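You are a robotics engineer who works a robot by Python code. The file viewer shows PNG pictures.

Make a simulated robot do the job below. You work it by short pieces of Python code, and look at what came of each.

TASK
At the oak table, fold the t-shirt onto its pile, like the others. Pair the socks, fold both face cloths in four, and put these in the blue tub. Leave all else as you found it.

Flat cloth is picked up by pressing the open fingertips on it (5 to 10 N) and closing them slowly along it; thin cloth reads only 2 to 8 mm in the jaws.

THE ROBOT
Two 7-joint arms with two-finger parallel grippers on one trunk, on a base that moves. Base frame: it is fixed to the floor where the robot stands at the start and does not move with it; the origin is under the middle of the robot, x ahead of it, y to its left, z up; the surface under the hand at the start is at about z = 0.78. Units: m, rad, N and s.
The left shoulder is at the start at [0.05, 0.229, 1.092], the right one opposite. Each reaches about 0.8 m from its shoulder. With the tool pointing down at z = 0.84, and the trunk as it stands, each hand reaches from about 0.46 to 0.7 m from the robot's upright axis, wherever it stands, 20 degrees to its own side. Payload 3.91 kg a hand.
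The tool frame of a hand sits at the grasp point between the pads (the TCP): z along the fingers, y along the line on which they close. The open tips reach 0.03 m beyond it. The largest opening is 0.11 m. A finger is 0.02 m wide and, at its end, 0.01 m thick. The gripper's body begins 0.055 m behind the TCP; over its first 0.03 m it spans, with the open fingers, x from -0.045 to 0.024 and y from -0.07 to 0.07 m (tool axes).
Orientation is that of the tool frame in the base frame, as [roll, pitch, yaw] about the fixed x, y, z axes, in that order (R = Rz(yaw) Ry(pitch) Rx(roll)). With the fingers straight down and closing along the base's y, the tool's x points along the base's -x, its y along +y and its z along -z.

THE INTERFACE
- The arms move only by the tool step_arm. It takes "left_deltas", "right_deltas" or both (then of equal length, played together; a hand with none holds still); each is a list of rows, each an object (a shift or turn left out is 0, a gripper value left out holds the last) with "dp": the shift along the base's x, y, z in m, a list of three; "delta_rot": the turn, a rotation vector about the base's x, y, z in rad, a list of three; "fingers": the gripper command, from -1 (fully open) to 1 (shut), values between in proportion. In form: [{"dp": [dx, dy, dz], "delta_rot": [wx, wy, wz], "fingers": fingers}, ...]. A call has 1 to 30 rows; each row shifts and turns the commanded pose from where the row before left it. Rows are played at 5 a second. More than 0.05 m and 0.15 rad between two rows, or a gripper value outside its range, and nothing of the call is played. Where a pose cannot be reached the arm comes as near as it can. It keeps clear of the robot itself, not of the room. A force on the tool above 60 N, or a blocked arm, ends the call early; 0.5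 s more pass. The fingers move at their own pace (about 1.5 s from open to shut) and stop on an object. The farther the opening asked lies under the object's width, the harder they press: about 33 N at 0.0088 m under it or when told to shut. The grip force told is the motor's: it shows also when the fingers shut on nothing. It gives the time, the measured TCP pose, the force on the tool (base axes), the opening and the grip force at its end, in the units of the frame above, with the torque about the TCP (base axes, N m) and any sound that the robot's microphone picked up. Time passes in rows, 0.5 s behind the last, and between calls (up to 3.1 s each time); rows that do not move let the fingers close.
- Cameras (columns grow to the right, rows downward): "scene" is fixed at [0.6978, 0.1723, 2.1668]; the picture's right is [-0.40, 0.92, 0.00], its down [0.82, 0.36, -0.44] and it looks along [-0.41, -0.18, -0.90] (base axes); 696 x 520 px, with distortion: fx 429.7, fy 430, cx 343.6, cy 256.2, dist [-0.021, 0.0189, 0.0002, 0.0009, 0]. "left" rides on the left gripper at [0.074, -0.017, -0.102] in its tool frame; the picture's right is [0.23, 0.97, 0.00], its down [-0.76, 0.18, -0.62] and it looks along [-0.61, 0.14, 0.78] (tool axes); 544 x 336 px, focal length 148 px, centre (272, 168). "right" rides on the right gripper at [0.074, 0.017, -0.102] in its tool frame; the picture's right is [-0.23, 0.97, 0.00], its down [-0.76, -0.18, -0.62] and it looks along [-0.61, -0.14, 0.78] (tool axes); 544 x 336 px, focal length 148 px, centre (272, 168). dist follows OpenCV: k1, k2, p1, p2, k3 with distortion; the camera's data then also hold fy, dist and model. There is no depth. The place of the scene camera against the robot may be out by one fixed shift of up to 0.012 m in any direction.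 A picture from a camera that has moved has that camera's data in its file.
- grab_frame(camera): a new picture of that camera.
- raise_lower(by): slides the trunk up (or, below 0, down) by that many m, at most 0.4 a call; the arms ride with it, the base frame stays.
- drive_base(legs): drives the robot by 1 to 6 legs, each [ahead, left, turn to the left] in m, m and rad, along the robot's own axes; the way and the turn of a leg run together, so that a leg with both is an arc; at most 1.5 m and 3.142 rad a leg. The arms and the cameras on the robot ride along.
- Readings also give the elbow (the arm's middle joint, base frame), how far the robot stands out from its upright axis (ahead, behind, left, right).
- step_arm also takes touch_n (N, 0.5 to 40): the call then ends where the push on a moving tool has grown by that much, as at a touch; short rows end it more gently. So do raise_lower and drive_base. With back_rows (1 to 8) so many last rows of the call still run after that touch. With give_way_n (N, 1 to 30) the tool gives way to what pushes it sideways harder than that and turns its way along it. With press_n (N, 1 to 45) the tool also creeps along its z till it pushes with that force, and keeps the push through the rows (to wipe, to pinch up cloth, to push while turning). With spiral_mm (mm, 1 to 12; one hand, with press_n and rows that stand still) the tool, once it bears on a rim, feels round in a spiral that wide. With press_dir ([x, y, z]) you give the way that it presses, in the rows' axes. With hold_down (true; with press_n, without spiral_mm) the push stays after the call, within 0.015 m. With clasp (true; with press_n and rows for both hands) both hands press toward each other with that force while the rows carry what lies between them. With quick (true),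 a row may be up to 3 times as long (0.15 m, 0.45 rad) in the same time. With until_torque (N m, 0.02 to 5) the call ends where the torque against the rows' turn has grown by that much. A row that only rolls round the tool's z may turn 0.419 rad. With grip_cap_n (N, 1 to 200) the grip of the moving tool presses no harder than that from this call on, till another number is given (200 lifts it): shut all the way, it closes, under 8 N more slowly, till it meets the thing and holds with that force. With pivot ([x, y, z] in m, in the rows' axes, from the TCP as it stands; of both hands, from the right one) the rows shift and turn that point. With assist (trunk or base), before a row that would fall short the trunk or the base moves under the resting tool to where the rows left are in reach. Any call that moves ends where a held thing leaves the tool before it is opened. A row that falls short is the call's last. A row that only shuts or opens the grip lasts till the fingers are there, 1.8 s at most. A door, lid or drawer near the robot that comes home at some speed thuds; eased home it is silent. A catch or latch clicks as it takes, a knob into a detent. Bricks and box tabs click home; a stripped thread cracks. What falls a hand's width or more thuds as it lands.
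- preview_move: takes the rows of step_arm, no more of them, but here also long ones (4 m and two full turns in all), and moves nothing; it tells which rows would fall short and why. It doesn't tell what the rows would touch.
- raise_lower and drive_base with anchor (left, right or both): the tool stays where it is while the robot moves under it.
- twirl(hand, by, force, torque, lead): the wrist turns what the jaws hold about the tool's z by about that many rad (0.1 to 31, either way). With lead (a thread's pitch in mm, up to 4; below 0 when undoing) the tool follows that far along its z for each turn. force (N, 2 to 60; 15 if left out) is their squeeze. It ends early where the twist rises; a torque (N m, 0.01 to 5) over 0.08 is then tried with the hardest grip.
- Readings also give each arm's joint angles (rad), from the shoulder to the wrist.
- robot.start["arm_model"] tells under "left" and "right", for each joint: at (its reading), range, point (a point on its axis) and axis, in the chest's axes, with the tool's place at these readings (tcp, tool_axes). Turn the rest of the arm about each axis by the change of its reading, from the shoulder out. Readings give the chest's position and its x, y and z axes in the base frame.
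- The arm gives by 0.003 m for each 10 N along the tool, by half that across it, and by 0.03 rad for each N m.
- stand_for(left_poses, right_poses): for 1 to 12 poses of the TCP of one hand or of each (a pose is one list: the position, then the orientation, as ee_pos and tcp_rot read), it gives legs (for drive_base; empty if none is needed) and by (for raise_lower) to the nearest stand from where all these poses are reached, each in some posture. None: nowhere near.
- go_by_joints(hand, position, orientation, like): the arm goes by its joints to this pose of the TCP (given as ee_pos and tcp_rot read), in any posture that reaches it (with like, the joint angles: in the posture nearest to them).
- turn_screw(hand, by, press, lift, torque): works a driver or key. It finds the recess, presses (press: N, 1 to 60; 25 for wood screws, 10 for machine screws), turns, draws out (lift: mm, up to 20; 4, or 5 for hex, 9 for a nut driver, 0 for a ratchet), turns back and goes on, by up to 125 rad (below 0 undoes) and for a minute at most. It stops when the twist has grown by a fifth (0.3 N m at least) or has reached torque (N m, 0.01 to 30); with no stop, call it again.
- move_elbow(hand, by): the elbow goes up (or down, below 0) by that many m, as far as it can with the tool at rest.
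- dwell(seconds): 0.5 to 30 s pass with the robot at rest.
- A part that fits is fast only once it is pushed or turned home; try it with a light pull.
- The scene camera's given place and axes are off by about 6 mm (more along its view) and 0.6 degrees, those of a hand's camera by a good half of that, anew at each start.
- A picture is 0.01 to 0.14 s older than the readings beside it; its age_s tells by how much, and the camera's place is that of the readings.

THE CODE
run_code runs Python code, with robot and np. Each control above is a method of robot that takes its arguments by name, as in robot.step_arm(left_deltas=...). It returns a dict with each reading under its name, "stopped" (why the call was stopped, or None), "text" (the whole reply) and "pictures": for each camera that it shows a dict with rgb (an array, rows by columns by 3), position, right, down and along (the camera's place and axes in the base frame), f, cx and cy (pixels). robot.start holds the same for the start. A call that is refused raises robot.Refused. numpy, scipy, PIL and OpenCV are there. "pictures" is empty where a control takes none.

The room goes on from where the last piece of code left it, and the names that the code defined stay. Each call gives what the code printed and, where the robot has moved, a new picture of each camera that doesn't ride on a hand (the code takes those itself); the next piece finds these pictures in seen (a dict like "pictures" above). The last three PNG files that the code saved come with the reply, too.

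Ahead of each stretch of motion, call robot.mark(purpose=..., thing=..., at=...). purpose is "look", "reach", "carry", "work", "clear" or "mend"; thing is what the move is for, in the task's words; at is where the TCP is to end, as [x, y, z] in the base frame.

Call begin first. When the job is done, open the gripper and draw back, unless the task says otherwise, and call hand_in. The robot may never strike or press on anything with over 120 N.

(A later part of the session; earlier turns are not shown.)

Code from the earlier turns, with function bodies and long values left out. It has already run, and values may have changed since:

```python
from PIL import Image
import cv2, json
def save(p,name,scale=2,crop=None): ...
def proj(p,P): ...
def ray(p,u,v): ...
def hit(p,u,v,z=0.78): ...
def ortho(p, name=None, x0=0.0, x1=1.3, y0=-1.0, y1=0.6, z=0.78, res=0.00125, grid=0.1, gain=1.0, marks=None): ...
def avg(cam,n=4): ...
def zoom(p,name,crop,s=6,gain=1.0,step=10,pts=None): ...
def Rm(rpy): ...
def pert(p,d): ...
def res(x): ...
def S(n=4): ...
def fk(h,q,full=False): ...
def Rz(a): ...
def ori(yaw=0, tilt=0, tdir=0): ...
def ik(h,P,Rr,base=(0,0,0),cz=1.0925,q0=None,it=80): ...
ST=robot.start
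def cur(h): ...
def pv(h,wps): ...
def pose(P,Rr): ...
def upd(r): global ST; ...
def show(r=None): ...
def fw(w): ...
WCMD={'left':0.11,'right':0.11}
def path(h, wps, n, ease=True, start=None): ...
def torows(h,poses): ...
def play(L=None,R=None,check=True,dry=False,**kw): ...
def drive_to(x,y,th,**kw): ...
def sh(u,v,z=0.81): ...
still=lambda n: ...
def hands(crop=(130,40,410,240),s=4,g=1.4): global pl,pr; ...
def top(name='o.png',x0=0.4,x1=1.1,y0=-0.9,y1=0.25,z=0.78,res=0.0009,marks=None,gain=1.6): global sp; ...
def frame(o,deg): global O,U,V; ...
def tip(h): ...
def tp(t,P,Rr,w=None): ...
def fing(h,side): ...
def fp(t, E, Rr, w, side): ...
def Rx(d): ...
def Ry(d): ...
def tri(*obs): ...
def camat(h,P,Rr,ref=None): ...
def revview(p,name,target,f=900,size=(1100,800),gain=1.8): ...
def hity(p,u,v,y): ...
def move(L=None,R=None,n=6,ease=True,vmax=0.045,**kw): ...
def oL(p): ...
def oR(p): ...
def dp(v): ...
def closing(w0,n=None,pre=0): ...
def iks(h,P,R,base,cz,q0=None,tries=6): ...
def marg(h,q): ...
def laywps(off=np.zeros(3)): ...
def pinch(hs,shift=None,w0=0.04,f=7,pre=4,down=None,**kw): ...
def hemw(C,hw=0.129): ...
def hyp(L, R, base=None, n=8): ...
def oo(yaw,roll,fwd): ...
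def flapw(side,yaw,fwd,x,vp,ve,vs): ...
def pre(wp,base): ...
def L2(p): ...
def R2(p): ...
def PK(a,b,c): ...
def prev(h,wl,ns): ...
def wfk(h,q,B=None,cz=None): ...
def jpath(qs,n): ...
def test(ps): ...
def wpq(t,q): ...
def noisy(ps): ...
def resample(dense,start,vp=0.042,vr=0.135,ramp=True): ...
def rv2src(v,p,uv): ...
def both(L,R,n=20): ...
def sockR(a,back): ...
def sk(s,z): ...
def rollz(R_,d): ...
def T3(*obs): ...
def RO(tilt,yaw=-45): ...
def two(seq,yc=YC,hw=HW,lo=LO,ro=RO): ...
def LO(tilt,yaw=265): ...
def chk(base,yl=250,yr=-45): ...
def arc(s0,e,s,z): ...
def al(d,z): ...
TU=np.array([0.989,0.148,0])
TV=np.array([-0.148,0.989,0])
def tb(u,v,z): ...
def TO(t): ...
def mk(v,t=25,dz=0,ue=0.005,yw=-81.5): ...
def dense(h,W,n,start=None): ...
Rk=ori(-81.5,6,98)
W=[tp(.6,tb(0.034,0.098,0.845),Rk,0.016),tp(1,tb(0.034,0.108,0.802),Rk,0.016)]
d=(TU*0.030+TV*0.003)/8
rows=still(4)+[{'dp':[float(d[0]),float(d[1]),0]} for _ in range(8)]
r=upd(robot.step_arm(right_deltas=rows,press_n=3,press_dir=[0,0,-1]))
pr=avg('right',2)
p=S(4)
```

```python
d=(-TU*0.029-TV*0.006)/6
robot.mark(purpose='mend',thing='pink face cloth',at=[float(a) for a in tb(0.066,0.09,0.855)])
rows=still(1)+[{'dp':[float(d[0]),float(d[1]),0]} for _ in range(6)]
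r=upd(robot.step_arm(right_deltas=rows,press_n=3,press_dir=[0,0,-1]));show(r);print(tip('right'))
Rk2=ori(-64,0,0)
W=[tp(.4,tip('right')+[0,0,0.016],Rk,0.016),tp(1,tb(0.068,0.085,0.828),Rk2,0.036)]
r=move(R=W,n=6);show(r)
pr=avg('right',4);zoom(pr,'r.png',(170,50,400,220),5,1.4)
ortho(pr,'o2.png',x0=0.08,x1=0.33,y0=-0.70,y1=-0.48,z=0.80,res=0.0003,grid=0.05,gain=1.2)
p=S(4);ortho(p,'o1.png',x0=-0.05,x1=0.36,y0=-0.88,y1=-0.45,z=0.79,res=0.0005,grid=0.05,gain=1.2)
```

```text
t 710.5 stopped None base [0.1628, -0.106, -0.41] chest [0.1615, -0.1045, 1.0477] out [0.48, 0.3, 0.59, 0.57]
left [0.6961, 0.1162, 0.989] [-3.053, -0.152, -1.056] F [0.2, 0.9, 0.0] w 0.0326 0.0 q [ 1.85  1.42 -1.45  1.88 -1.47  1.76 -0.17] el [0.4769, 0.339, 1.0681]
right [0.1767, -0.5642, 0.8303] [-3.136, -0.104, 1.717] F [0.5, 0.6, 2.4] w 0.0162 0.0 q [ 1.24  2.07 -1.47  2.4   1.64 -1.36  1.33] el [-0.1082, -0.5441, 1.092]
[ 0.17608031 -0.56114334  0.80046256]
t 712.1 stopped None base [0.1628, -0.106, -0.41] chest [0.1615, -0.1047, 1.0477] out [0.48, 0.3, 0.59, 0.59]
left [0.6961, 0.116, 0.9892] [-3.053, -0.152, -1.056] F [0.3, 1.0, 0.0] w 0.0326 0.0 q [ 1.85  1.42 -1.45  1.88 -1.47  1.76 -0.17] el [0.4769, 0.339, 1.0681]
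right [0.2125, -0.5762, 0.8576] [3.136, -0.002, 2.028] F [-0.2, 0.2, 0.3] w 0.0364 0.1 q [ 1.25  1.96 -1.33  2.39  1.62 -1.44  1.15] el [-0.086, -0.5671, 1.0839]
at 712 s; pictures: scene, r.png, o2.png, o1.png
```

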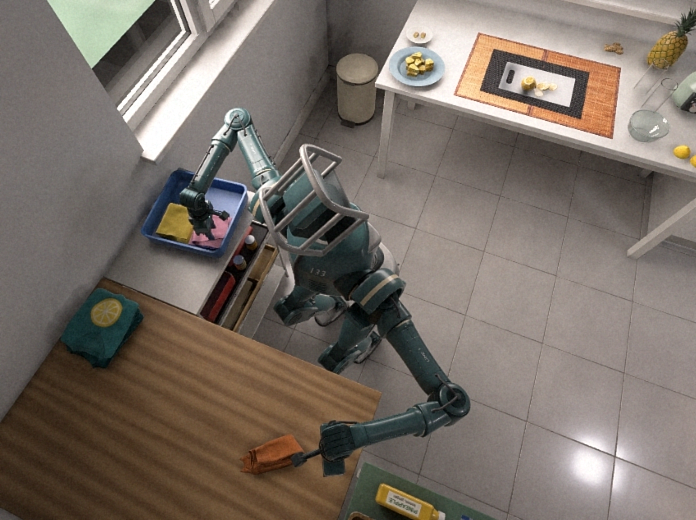

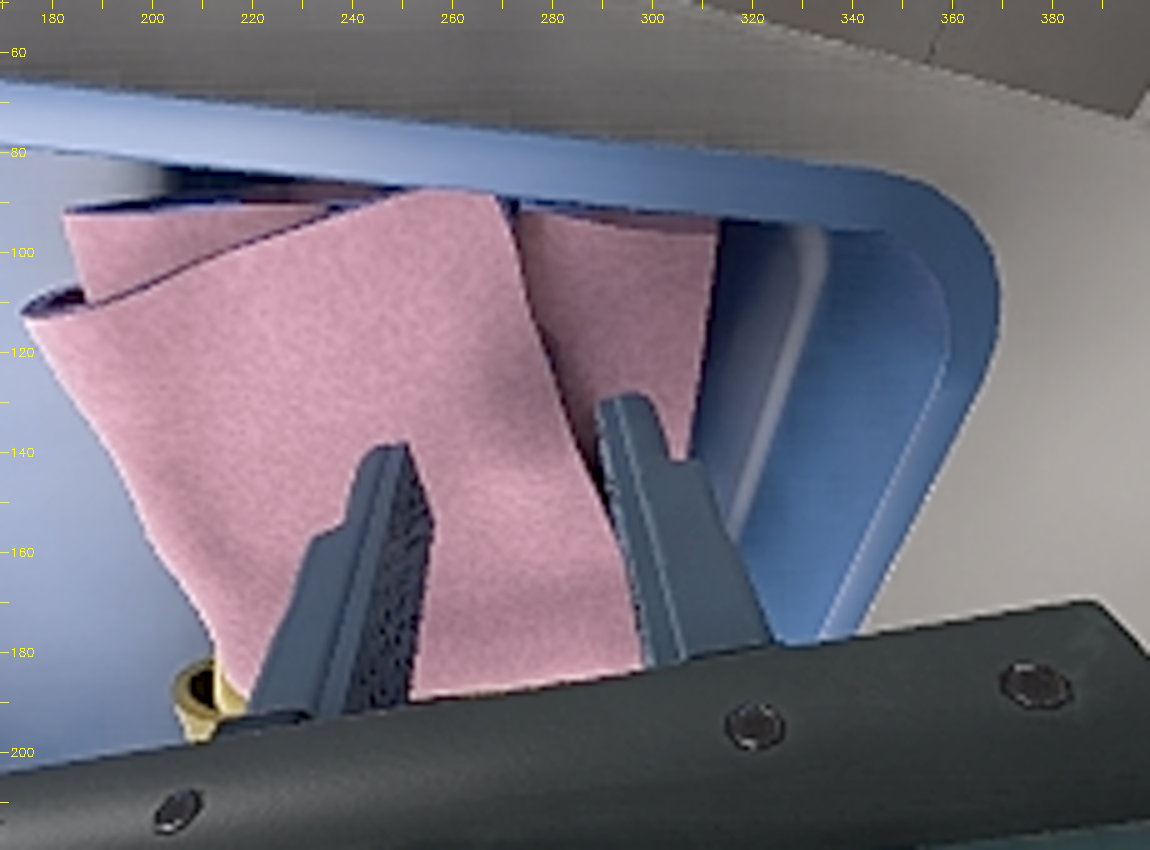

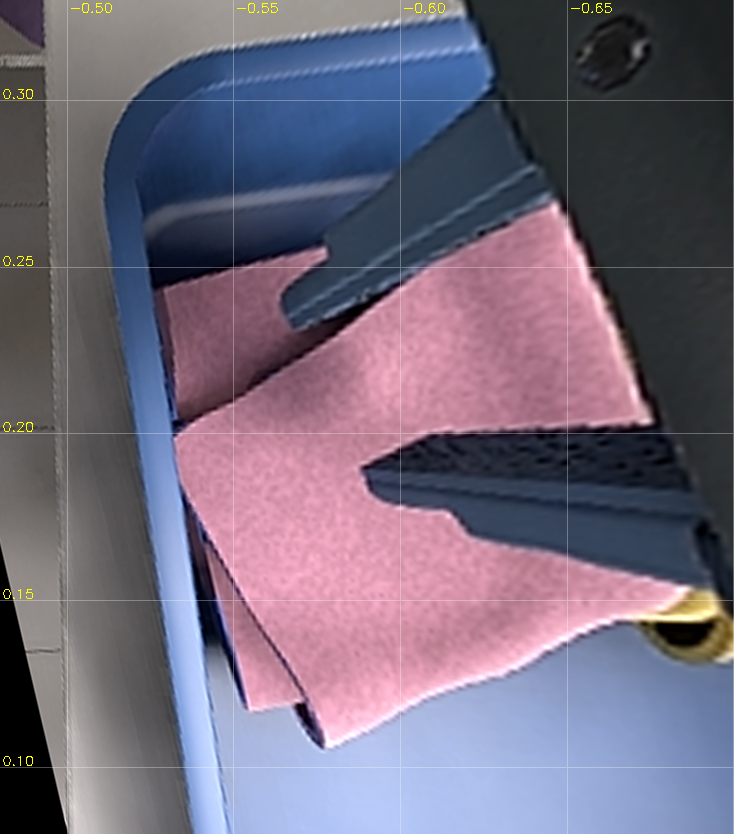

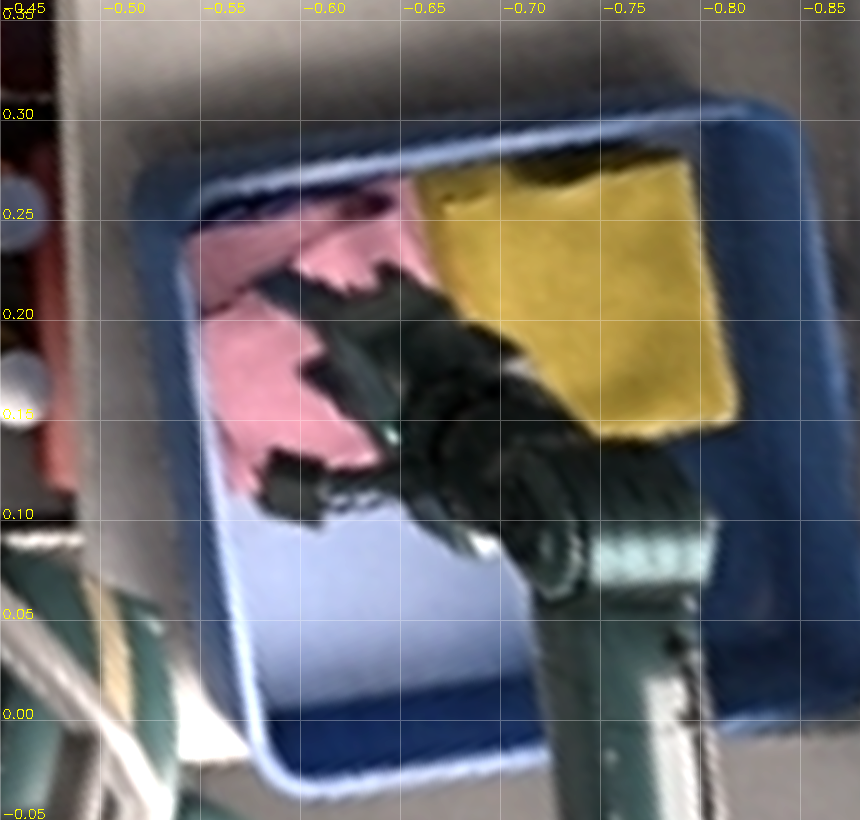

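```python
a_=np.array([np.cos(np.radians(28)),np.sin(np.radians(28)),0])
Rk3=ori(-62,2.5,208)
c0=np.array([0.2115,-0.5755,0.802])
robot.mark(purpose='mend',thing='pink face cloth',at=[0.2,-0.583,0.83])
r=move(R=[tp(1,c0,Rk3,0.036)],n=4);show(r)
pr=avg('right',2);zoom(pr,'r0.png',(200,70,360,200),7,1.4)
```

```text
t 713.3 stopped None base [0.1628, -0.106, -0.41] chest [0.1615, -0.1046, 1.0477] out [0.48, 0.3, 0.59, 0.59]
left [0.696, 0.1162, 0.9892] [-3.053, -0.152, -1.056] F [0.1, 1.2, 0.0] w 0.0326 0.0 q [ 1.85  1.42 -1.45  1.88 -1.47  1.76 -0.17] el [0.4769, 0.339, 1.0681]
right [0.2117, -0.5751, 0.832] [-3.098, 0.001, 2.056] F [0.0, 0.3, 0.9] w 0.0364 0.0 q [ 1.19  1.92 -1.38  2.4   1.52 -1.4   1.18] el [-0.075, -0.576, 1.083]
at 713 s; pictures: scene, r0.png
```

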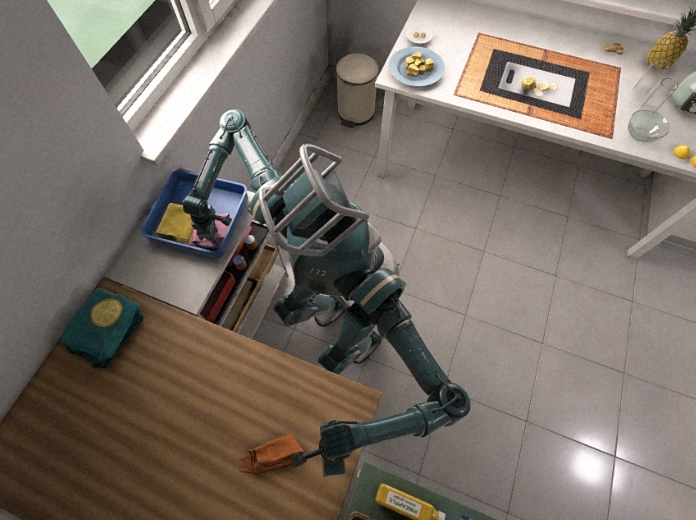

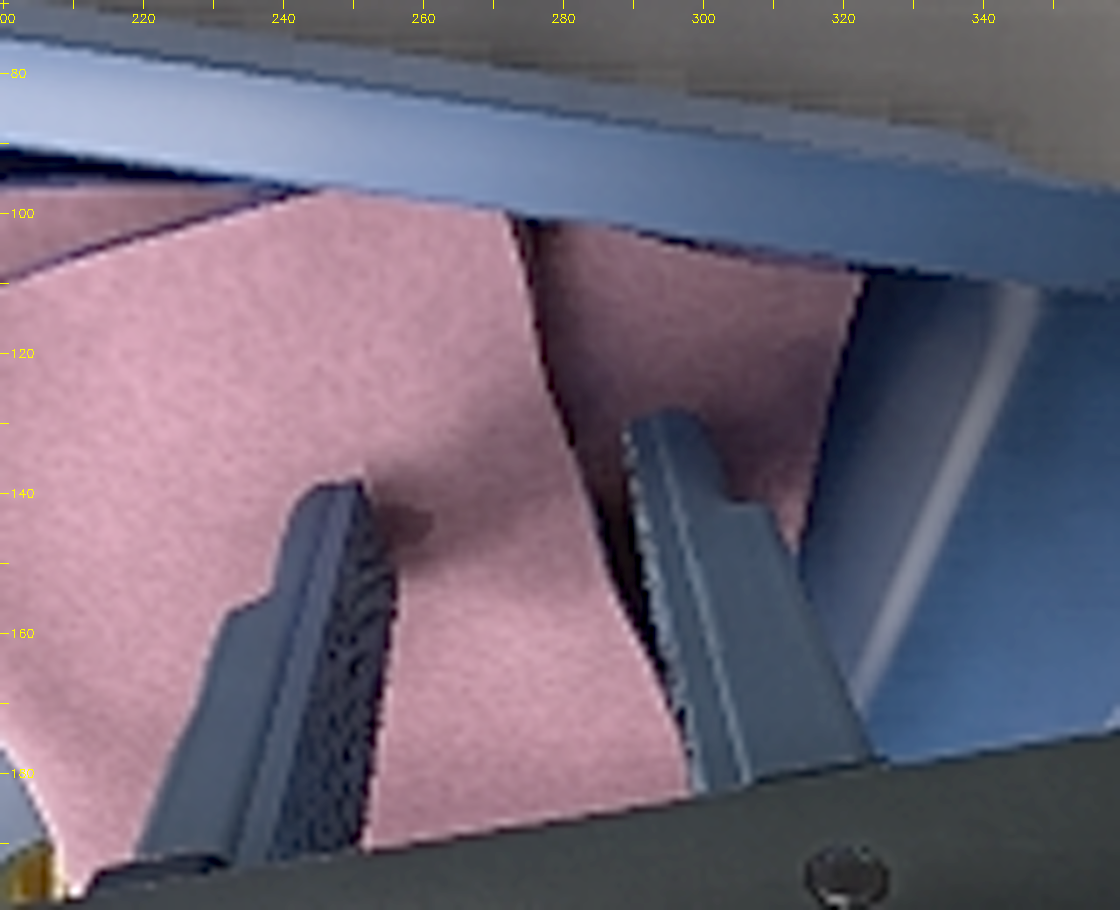

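```python
rw=closing(0.036,n=6,pre=2)
for i in range(2,8): rw[i]['dp']=[float(x) for x in -a_*0.015/6]
r=upd(robot.step_arm(right_deltas=rw,press_n=2.5,press_dir=[0,0,-1]));WCMD['right']=0
show(r);print(tip('right'))
pr=avg('right',2);zoom(pr,'r0.png',(200,70,360,200),7,1.4)
```

```text
t 715.3 stopped None base [0.1628, -0.106, -0.41] chest [0.1615, -0.1046, 1.0477] out [0.48, 0.3, 0.59, 0.58]
left [0.6961, 0.1162, 0.9891] [-3.053, -0.152, -1.056] F [0.3, 1.2, 0.0] w 0.0326 0.1 q [ 1.85  1.42 -1.45  1.88 -1.47  1.76 -0.17] el [0.4769, 0.339, 1.0681]
right [0.1989, -0.5815, 0.8303] [-3.098, 0.002, 2.058] F [0.4, 0.0, 2.0] w 0.0063 6.0 q [ 1.18  1.97 -1.4   2.39  1.52 -1.38  1.12] el [-0.086, -0.566, 1.0901]
[ 0.19777282 -0.58216502  0.80032856]
at 715 s; pictures: scene, r0.png
```

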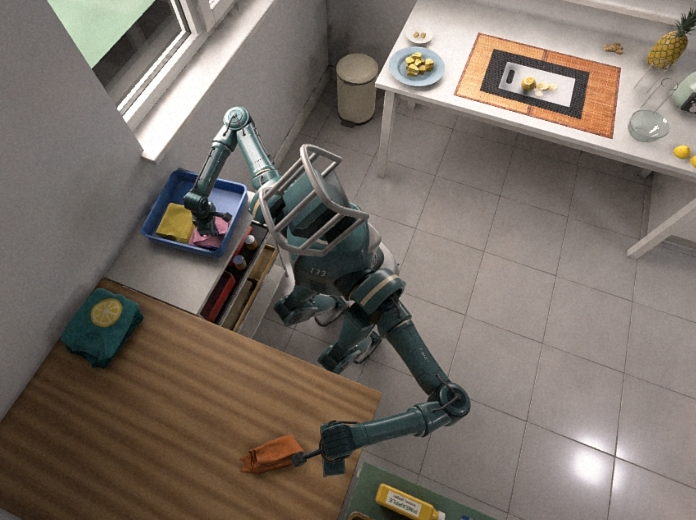

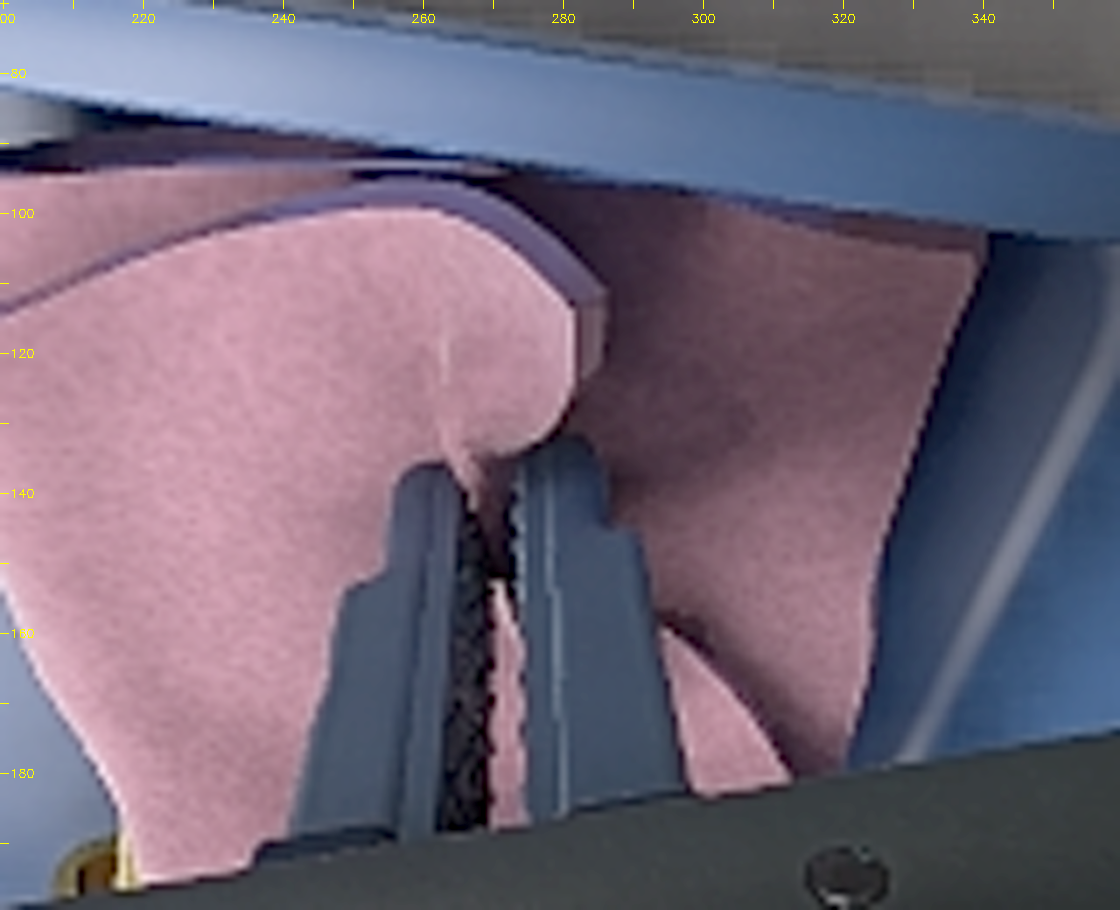

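```python
t0=tip('right')
b_=np.array([np.cos(np.radians(20)),np.sin(np.radians(20)),0])
Rk4=ori(-72,10,198)
W=[tp(.35,t0+[0,0,0.012]+b_*0.003,Rk3),tp(1,t0+b_*0.028+[0,0,0.012],Rk4)]
print(both(None,W,7))
robot.mark(purpose='mend',thing='pink face cloth',at=[float(a) for a in W[-1][1]])
r=move(R=W,n=7);show(r);print(tip('right'))
pr=avg('right',4);zoom(pr,'r.png',(150,50,400,220),5,1.4)
ortho(pr,'o2.png',x0=0.08,x1=0.33,y0=-0.70,y1=-0.48,z=0.80,res=0.0003,grid=0.05,gain=1.2)
p=S(4);ortho(p,'o1.png',x0=-0.05,x1=0.36,y0=-0.88,y1=-0.45,z=0.79,res=0.0005,grid=0.05,gain=1.2)
```

```text
every row is in reach
t 717.1 stopped None base [0.1628, -0.106, -0.41] chest [0.1615, -0.1047, 1.0477] out [0.48, 0.3, 0.59, 0.6]
left [0.6961, 0.116, 0.9891] [-3.053, -0.152, -1.056] F [0.2, 1.2, 0.0] w 0.0326 0.1 q [ 1.85  1.42 -1.45  1.88 -1.47  1.76 -0.17] el [0.4769, 0.339, 1.0681]
right [0.2291, -0.5712, 0.8413] [-2.967, 0.002, 1.89] F [-0.5, -0.1, 0.4] w 0.006 5.2 q [ 1.16  1.75 -1.28  2.36  1.52 -1.62  1.47] el [-0.0341, -0.605, 1.067]
[ 0.22417057 -0.57289144  0.81175614]
at 717 s; pictures: scene, r.png, o2.png, o1.png
```

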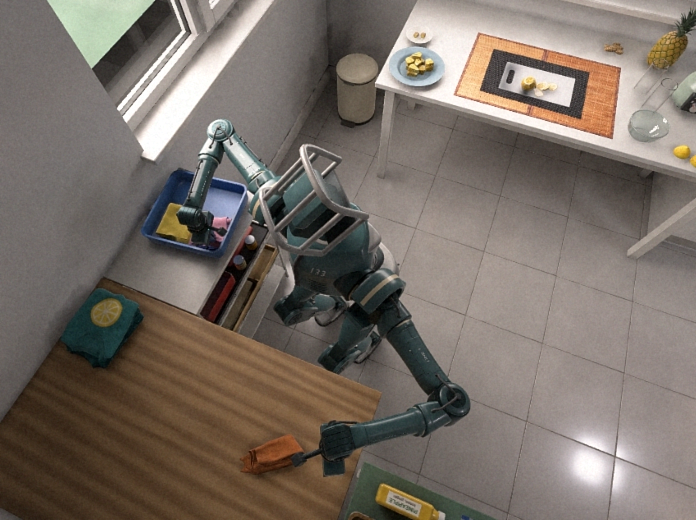

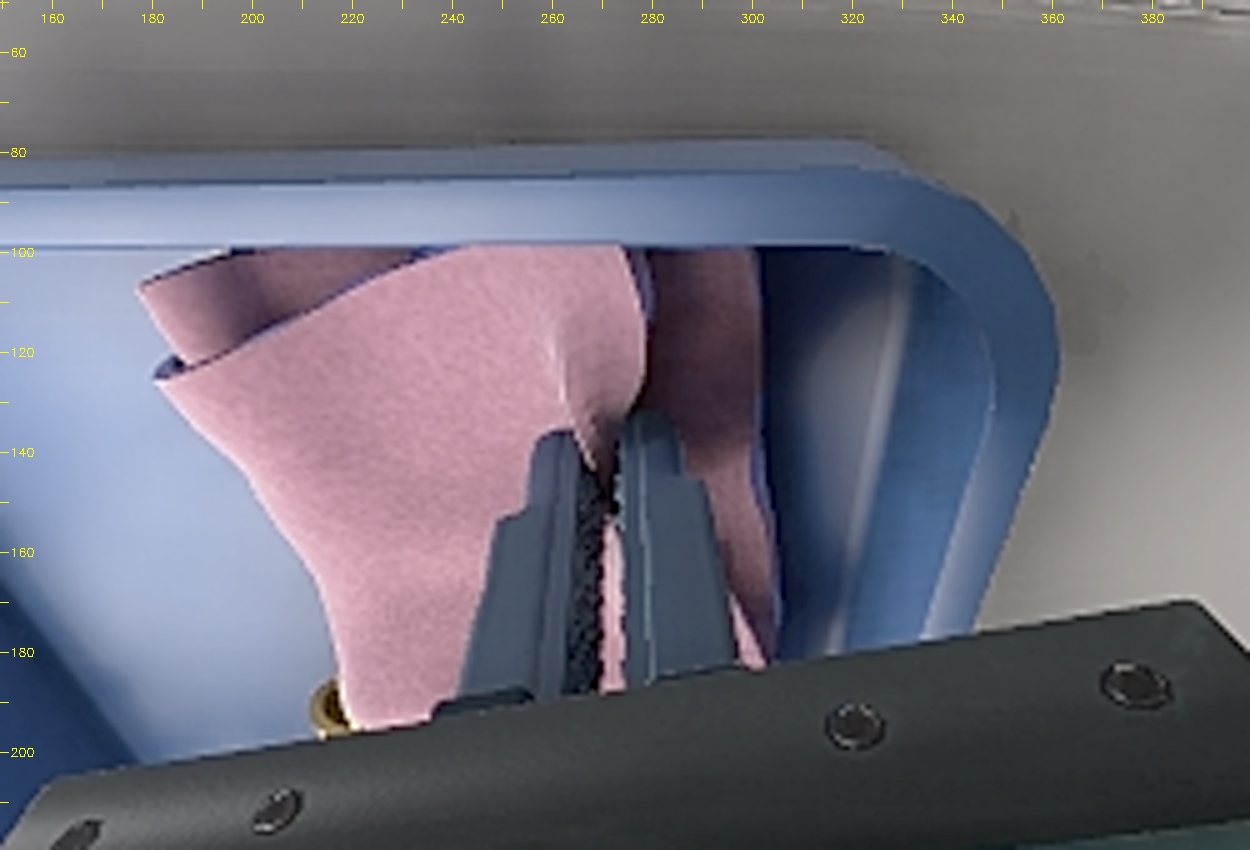

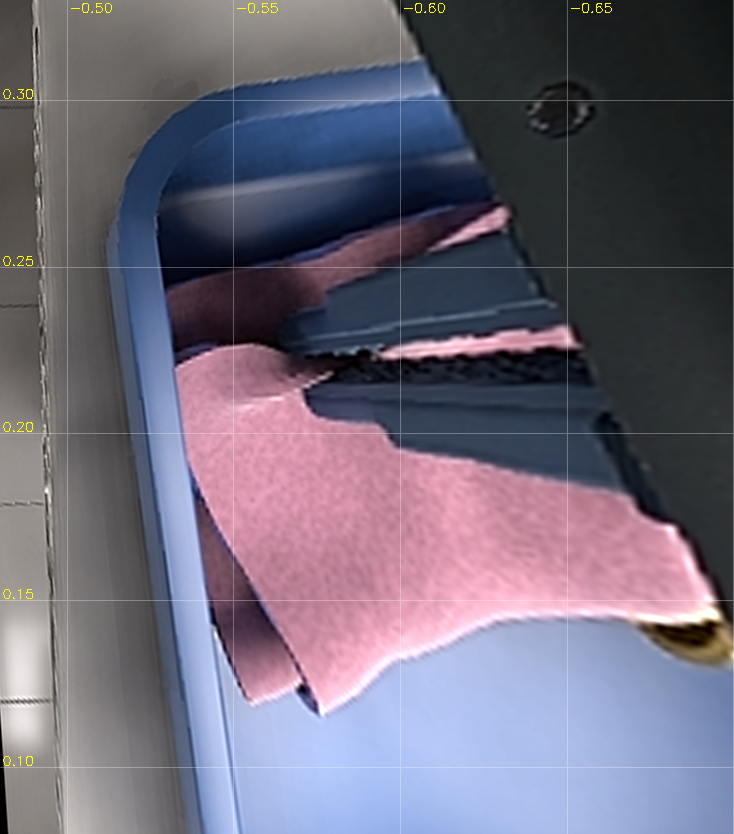

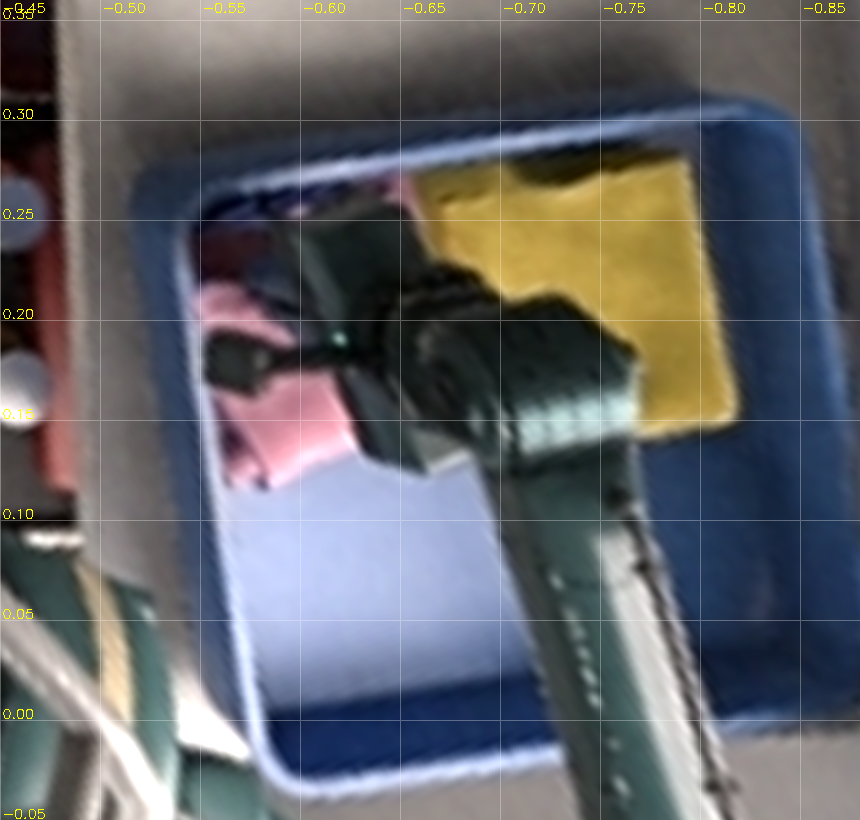

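```python
fi=fing('right',-b_)
fi2=np.array([fi[0]+0.002,fi[1],0.805])
W=[fp(.18,fi2,Rk4,0.0,-b_),fp(.55,fi2,ori(-72,4,18),0.032,-b_),fp(.72,fi2+[0,0,0.03]+b_*0.003,ori(-72,4,18),0.036,-b_),tp(1,(0.25,-0.58,0.92),ori(-66,3,18),0.04)]
print(both(None,W,16))
robot.mark(purpose='clear',thing='pink face cloth',at=[float(a) for a in W[-1][1]])
r=move(R=W,n=16);show(r);print(tip('right'))
pr=avg('right',4);zoom(pr,'r.png',(150,0,350,170),6,1.4)
ortho(pr,'o2.png',x0=0.08,x1=0.33,y0=-0.70,y1=-0.48,z=0.797,res=0.0003,grid=0.05,gain=1.2)
p=S(4);ortho(p,'o1.png',x0=-0.05,x1=0.36,y0=-0.88,y1=-0.45,z=0.79,res=0.0005,grid=0.05,gain=1.2)
```

```text
every row is in reach
t 720.7 stopped None base [0.1628, -0.106, -0.41] chest [0.1615, -0.1047, 1.0477] out [0.48, 0.3, 0.59, 0.6]
left [0.6961, 0.1161, 0.9891] [-3.053, -0.152, -1.056] F [0.2, 1.1, 0.0] w 0.0326 0.0 q [ 1.85  1.42 -1.45  1.87 -1.47  1.76 -0.17] el [0.4769, 0.339, 1.0681]
right [0.2479, -0.581, 0.9502] [3.089, 0.0, 1.983] F [-0.1, 0.0, 0.5] w 0.0406 0.0 q [ 1.35  1.81 -1.02  2.27  1.85 -1.74  1.26] el [-0.0539, -0.5939, 1.07]
[ 0.24934496 -0.58036819  0.92024148]
at 721 s; pictures: scene, r.png, o2.png, o1.png
```

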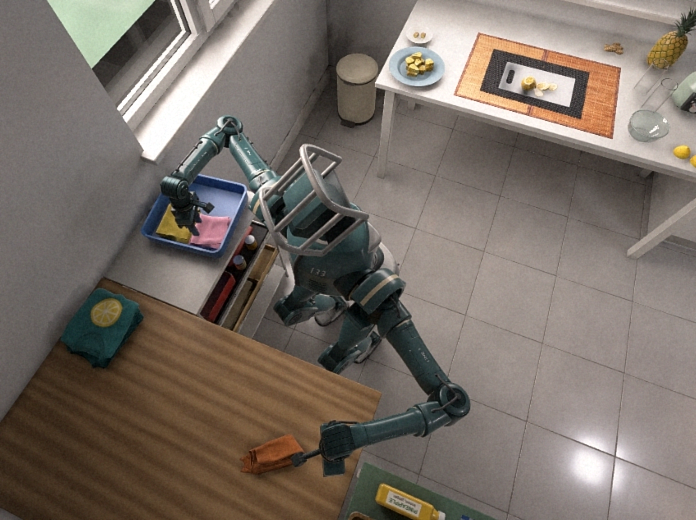

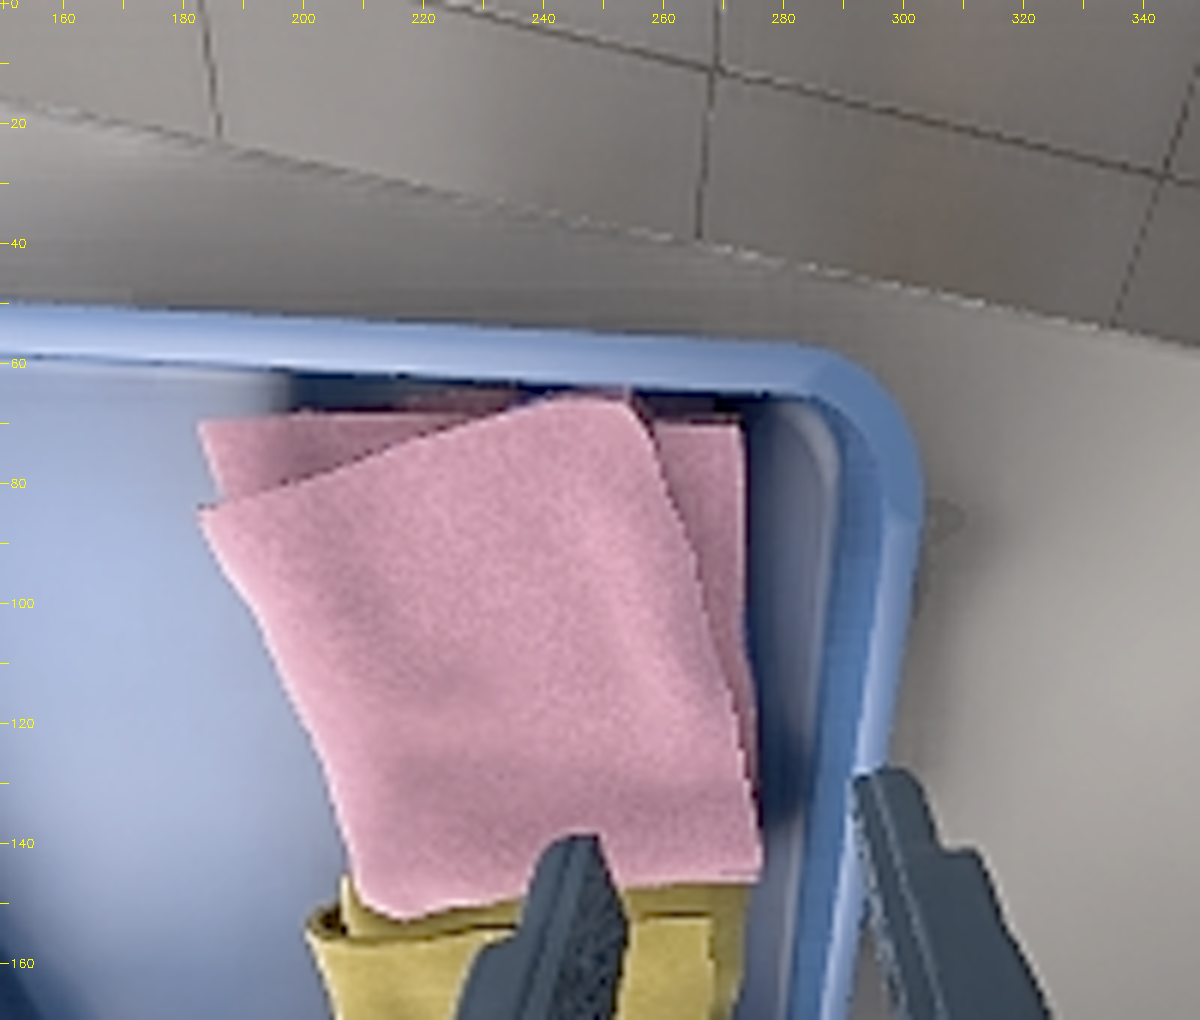

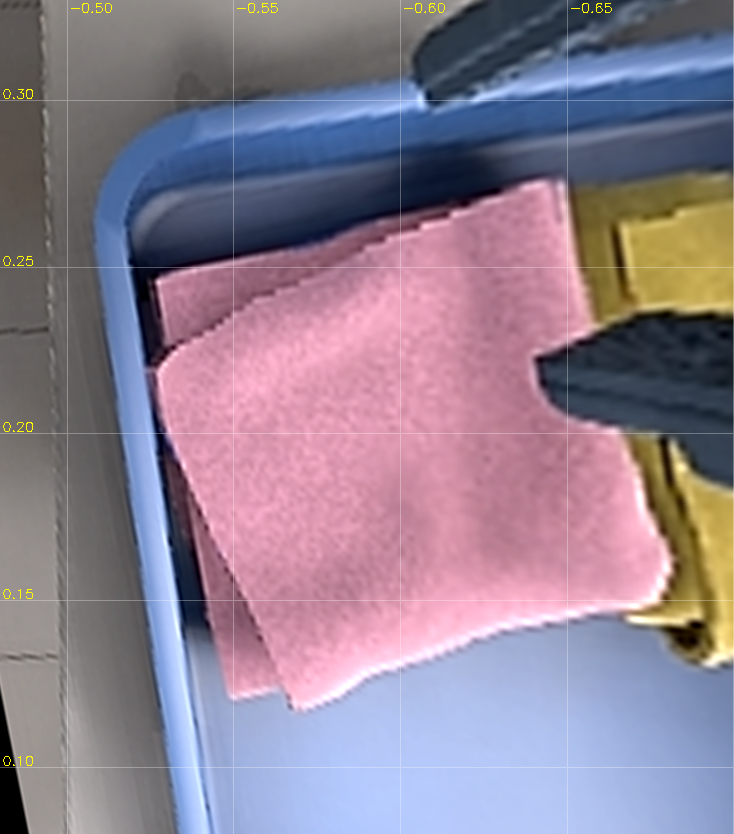

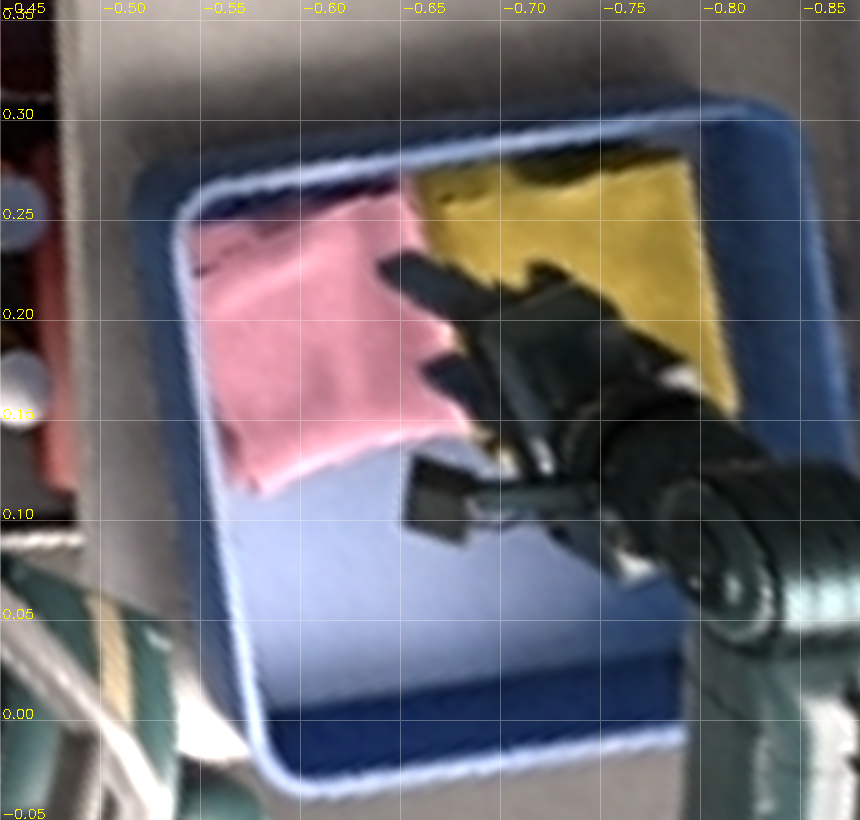

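```python
pl=avg('left',4);p=S(5)
Image.fromarray(cv2.resize(pl['rgb'],None,fx=2,fy=2,interpolation=cv2.INTER_CUBIC)).save('l.png')
ortho(pl,'o2.png',x0=0.62,x1=0.88,y0=-0.16,y1=0.12,z=0.795,res=0.0003,grid=0.05,gain=1.2)
ortho(p,'o1.png',x0=0.62,x1=0.88,y0=-0.16,y1=0.12,z=0.795,res=0.0003,grid=0.05,gain=1.4)
for j in robot.start['arm_model']['right']['joints'] if 'joints' in robot.start['arm_model']['right'] else []: print(j['range'])
print(type(robot.start['arm_model']['right']), robot.start['left_ee_pos'])
```

```text
<class 'dict'> [0.4152, -0.0473, 0.9871]
at 721 s; pictures: l.png, o2.png, o1.png
```

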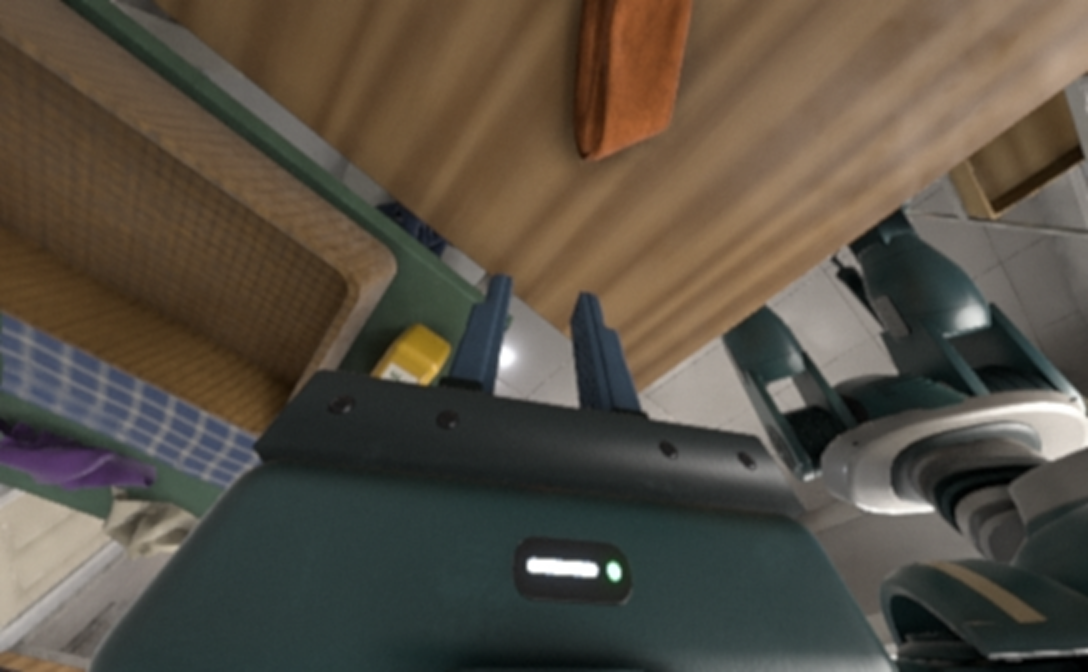

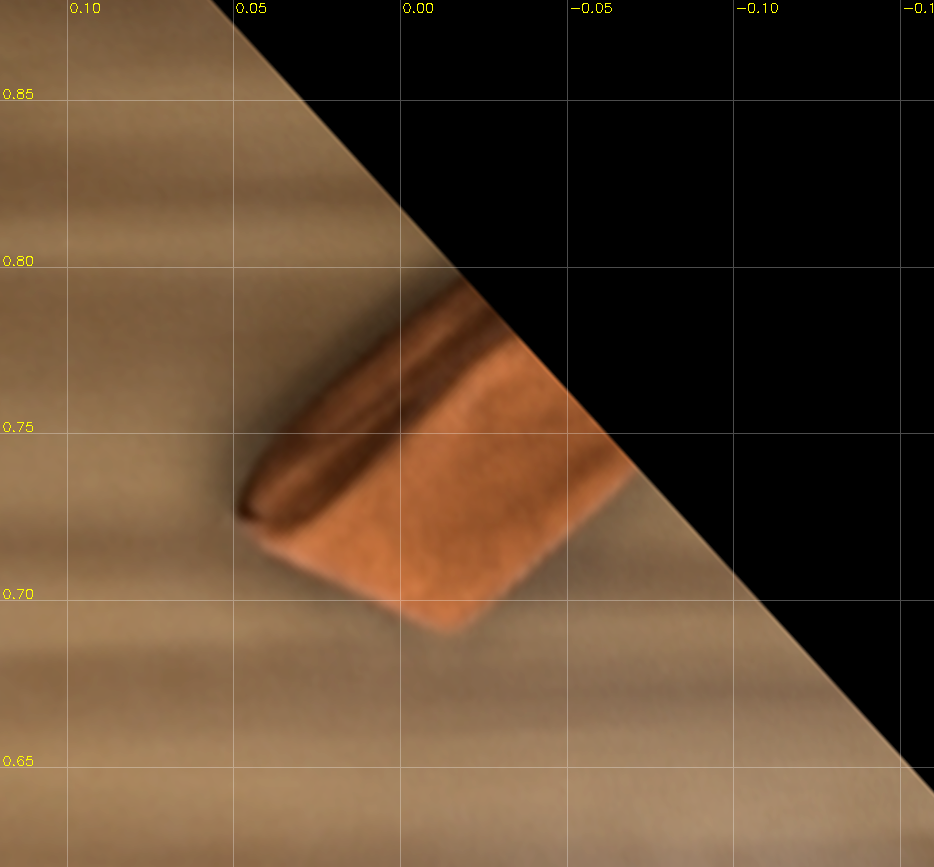

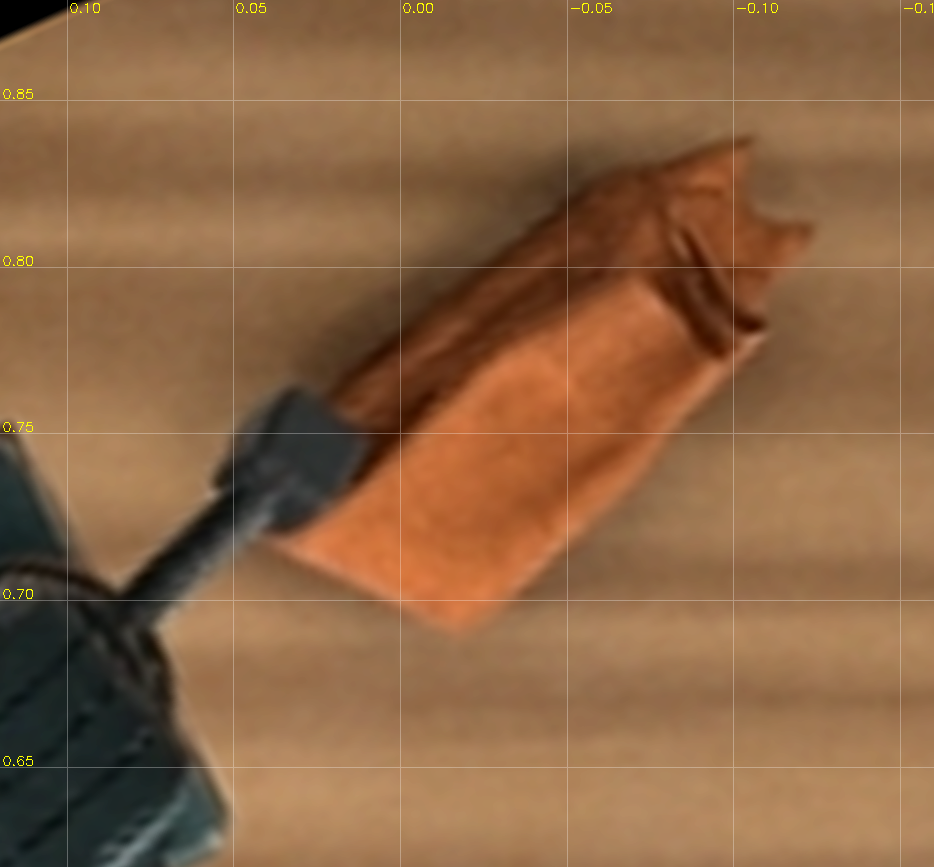

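```python
az=-45
sd=np.array([np.cos(np.radians(az)),np.sin(np.radians(az)),0])
Rs=ori(90+az,18,az)
E=np.array([0.707,0.017,0.80])
Wsock=[tp(.3,(0.5,-0.45,0.95),ori(-20,0,0)),tp(.6,(0.66,-0.10,0.92),ori(25,5,-60)),tp(.8,E+[0,0,0.05],Rs),tp(1,E+[0,0,-0.01],Rs)]
Wsd=dense('right',Wsock,24)
for b in[(0.2,-0.1,0.0),(0.2,-0.05,0.0),(0.22,-0.03,-0.1),(0.2,0.0,-0.15),(0.24,0.0,-0.2),(0.24,0.04,-0.3),(0.2,-0.08,0.1)]:
    print(b,'sock',hyp(None,Wsd,b)[:200])
print()
def mkS(u,t=25,v0=-0.05,v1=0.085):
    T_=lambda t:ori(8.5,t,-81.5)
    return [tp(.2,(0.5,-0.5,1.0),ori(10,5,-70)),tp(.4,(0.25,-0.68,0.99),ori(8,10,-81.5)),tp(.6,tb(u,v0,0.94),T_(t-5)),tp(.8,tb(u,(v0+v1)/2,0.865),T_(t)),tp(1,tb(u,v1,0.808),T_(t))]
for b in[(0.16,-0.05,-0.75),(0.12,-0.05,-0.75),(0.08,-0.05,-0.6),(0.05,-0.08,-0.6),(0.0,-0.08,-0.5),(0.1,-0.1,-0.75)]:
    print(b,'lay',hyp(None,dense('right',mkS(-0.08),30),b)[:200])
m=robot.start['arm_model']['right'];print({k:(v['range'] if isinstance(v,dict) and 'range' in v else None) for k,v in m.items()})
p=S(3);zoom(p,'s.png',(320,400,560,520),5,1.3)
```

```text
(0.2, -0.1, 0.0) sock every row is in reach
(0.2, -0.05, 0.0) sock every row is in reach
(0.22, -0.03, -0.1) sock every row is in reach
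(0.2, 0.0, -0.15) sock every row is in reach
(0.24, 0.0, -0.2) sock every row is in reach
(0.24, 0.04, -0.3) sock every row is in reach
(0.2, -0.08, 0.1) sock right hand would fall short: row 1 (row 1: joint 2, 6 at its end (1 is at the shoulder); short by 0.027 m and 0.035 rad; another posture of the arm reaches the last pose; with assist the robot looks f

(0.16, -0.05, -0.75) lay every row is in reach
(0.12, -0.05, -0.75) lay every row is in reach
(0.08, -0.05, -0.6) lay every row is in reach
(0.05, -0.08, -0.6) lay every row is in reach
(0.0, -0.08, -0.5) lay every row is in reach
(0.1, -0.1, -0.75) lay right hand would fall short: row 30 (row 30: joint 4 at its end (1 is at the shoulder); short by 0.008 m and 0.0 rad; the last pose is in reach with the trunk moved by 0.05 m; with assist the robot lo
{'at': None, 'range': None, 'point': None, 'axis': None, 'slides': None, 'tcp': None, 'tool_axes': None}
at 721 s; pictures: scene, s.png
```

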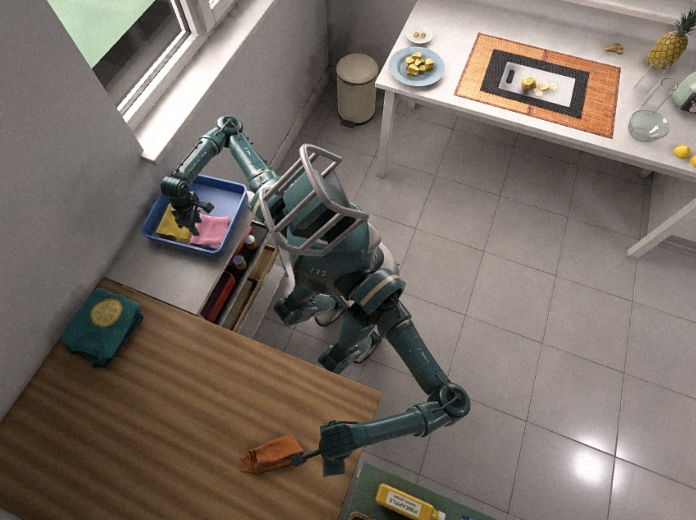

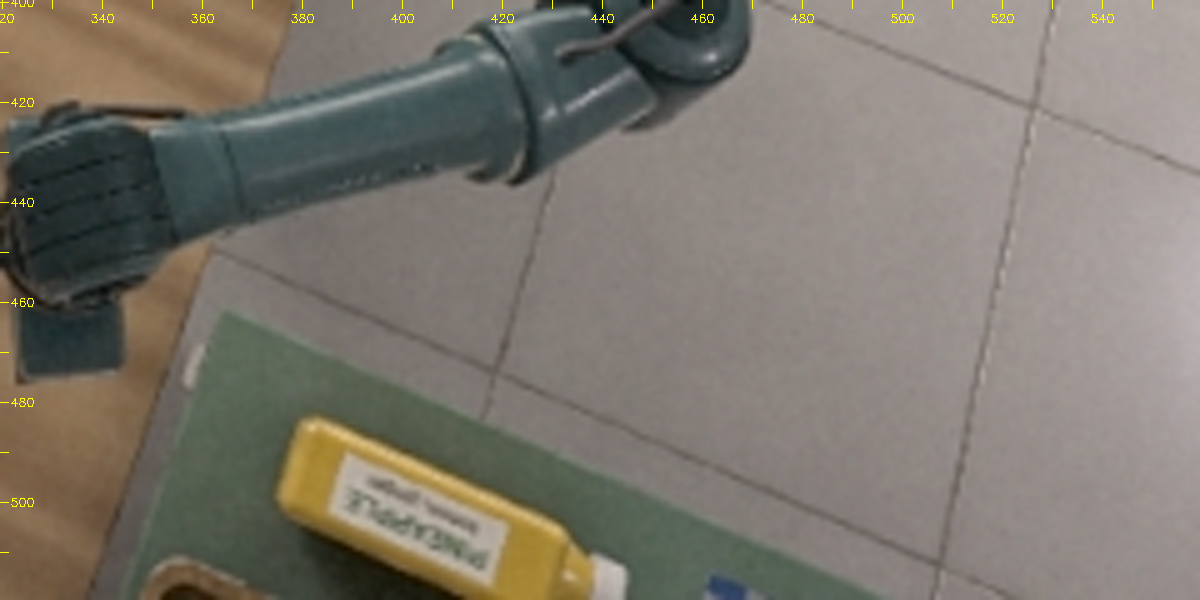

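```python
def tri2(p1,uv1,p2,uv2):
    A=[];B=[]
    for p_,uv in((p1,uv1),(p2,uv2)):
        a=hit(p_,uv[0],uv[1],0.9);b=hit(p_,uv[0],uv[1],0.6);d=(b-a)/np.linalg.norm(b-a);M=np.eye(3)-np.outer(d,d);A.append(M);B.append(M@a)
    X=np.linalg.lstsq(np.vstack(A),np.concatenate(B),rcond=None)[0];return X.round(3),np.abs(np.vstack(A)@X-np.concatenate(B)).max().round(3)
print('basket',tri2(pl,(198,130),p,(353,511.5)))
print('green corner',tri2(pl,(241,149),p,(364.5,462)))
print('bottle',tri2(pl,(225,173),p,(382,484)))
for b in[(0.24,0.04,-0.3),(0.22,0.02,-0.25),(0.2,0.0,-0.15),(0.2,-0.05,0)]:
    bx,by,bt=ST['robot x, y, heading'];Q=Rz(b[2]-bt)
    print(b,(Q@(tip('left')-[bx,by,0])+[b[0],b[1],0]).round(3),(Q@(tip('right')-[bx,by,0])+[b[0],b[1],0]).round(3))
```

```text
basket (array([0.794, 0.229, 0.827]), np.float64(0.001))
green corner (array([0.689, 0.213, 0.8  ]), np.float64(0.019))
bottle (array([0.701, 0.276, 0.822]), np.float64(0.001))
(0.24, 0.04, -0.3) [0.75  0.317 0.96 ] [ 0.378 -0.422  0.92 ]
(0.22, 0.02, -0.25) [0.716 0.322 0.96 ] [ 0.381 -0.435  0.92 ]
(0.2, 0.0, -0.15) [0.663 0.35  0.96 ] [ 0.406 -0.436  0.92 ]
(0.2, -0.05, 0) [0.606 0.366 0.96 ] [ 0.468 -0.451  0.92 ]
at 721 s; pictures: none, as the robot has not moved
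```

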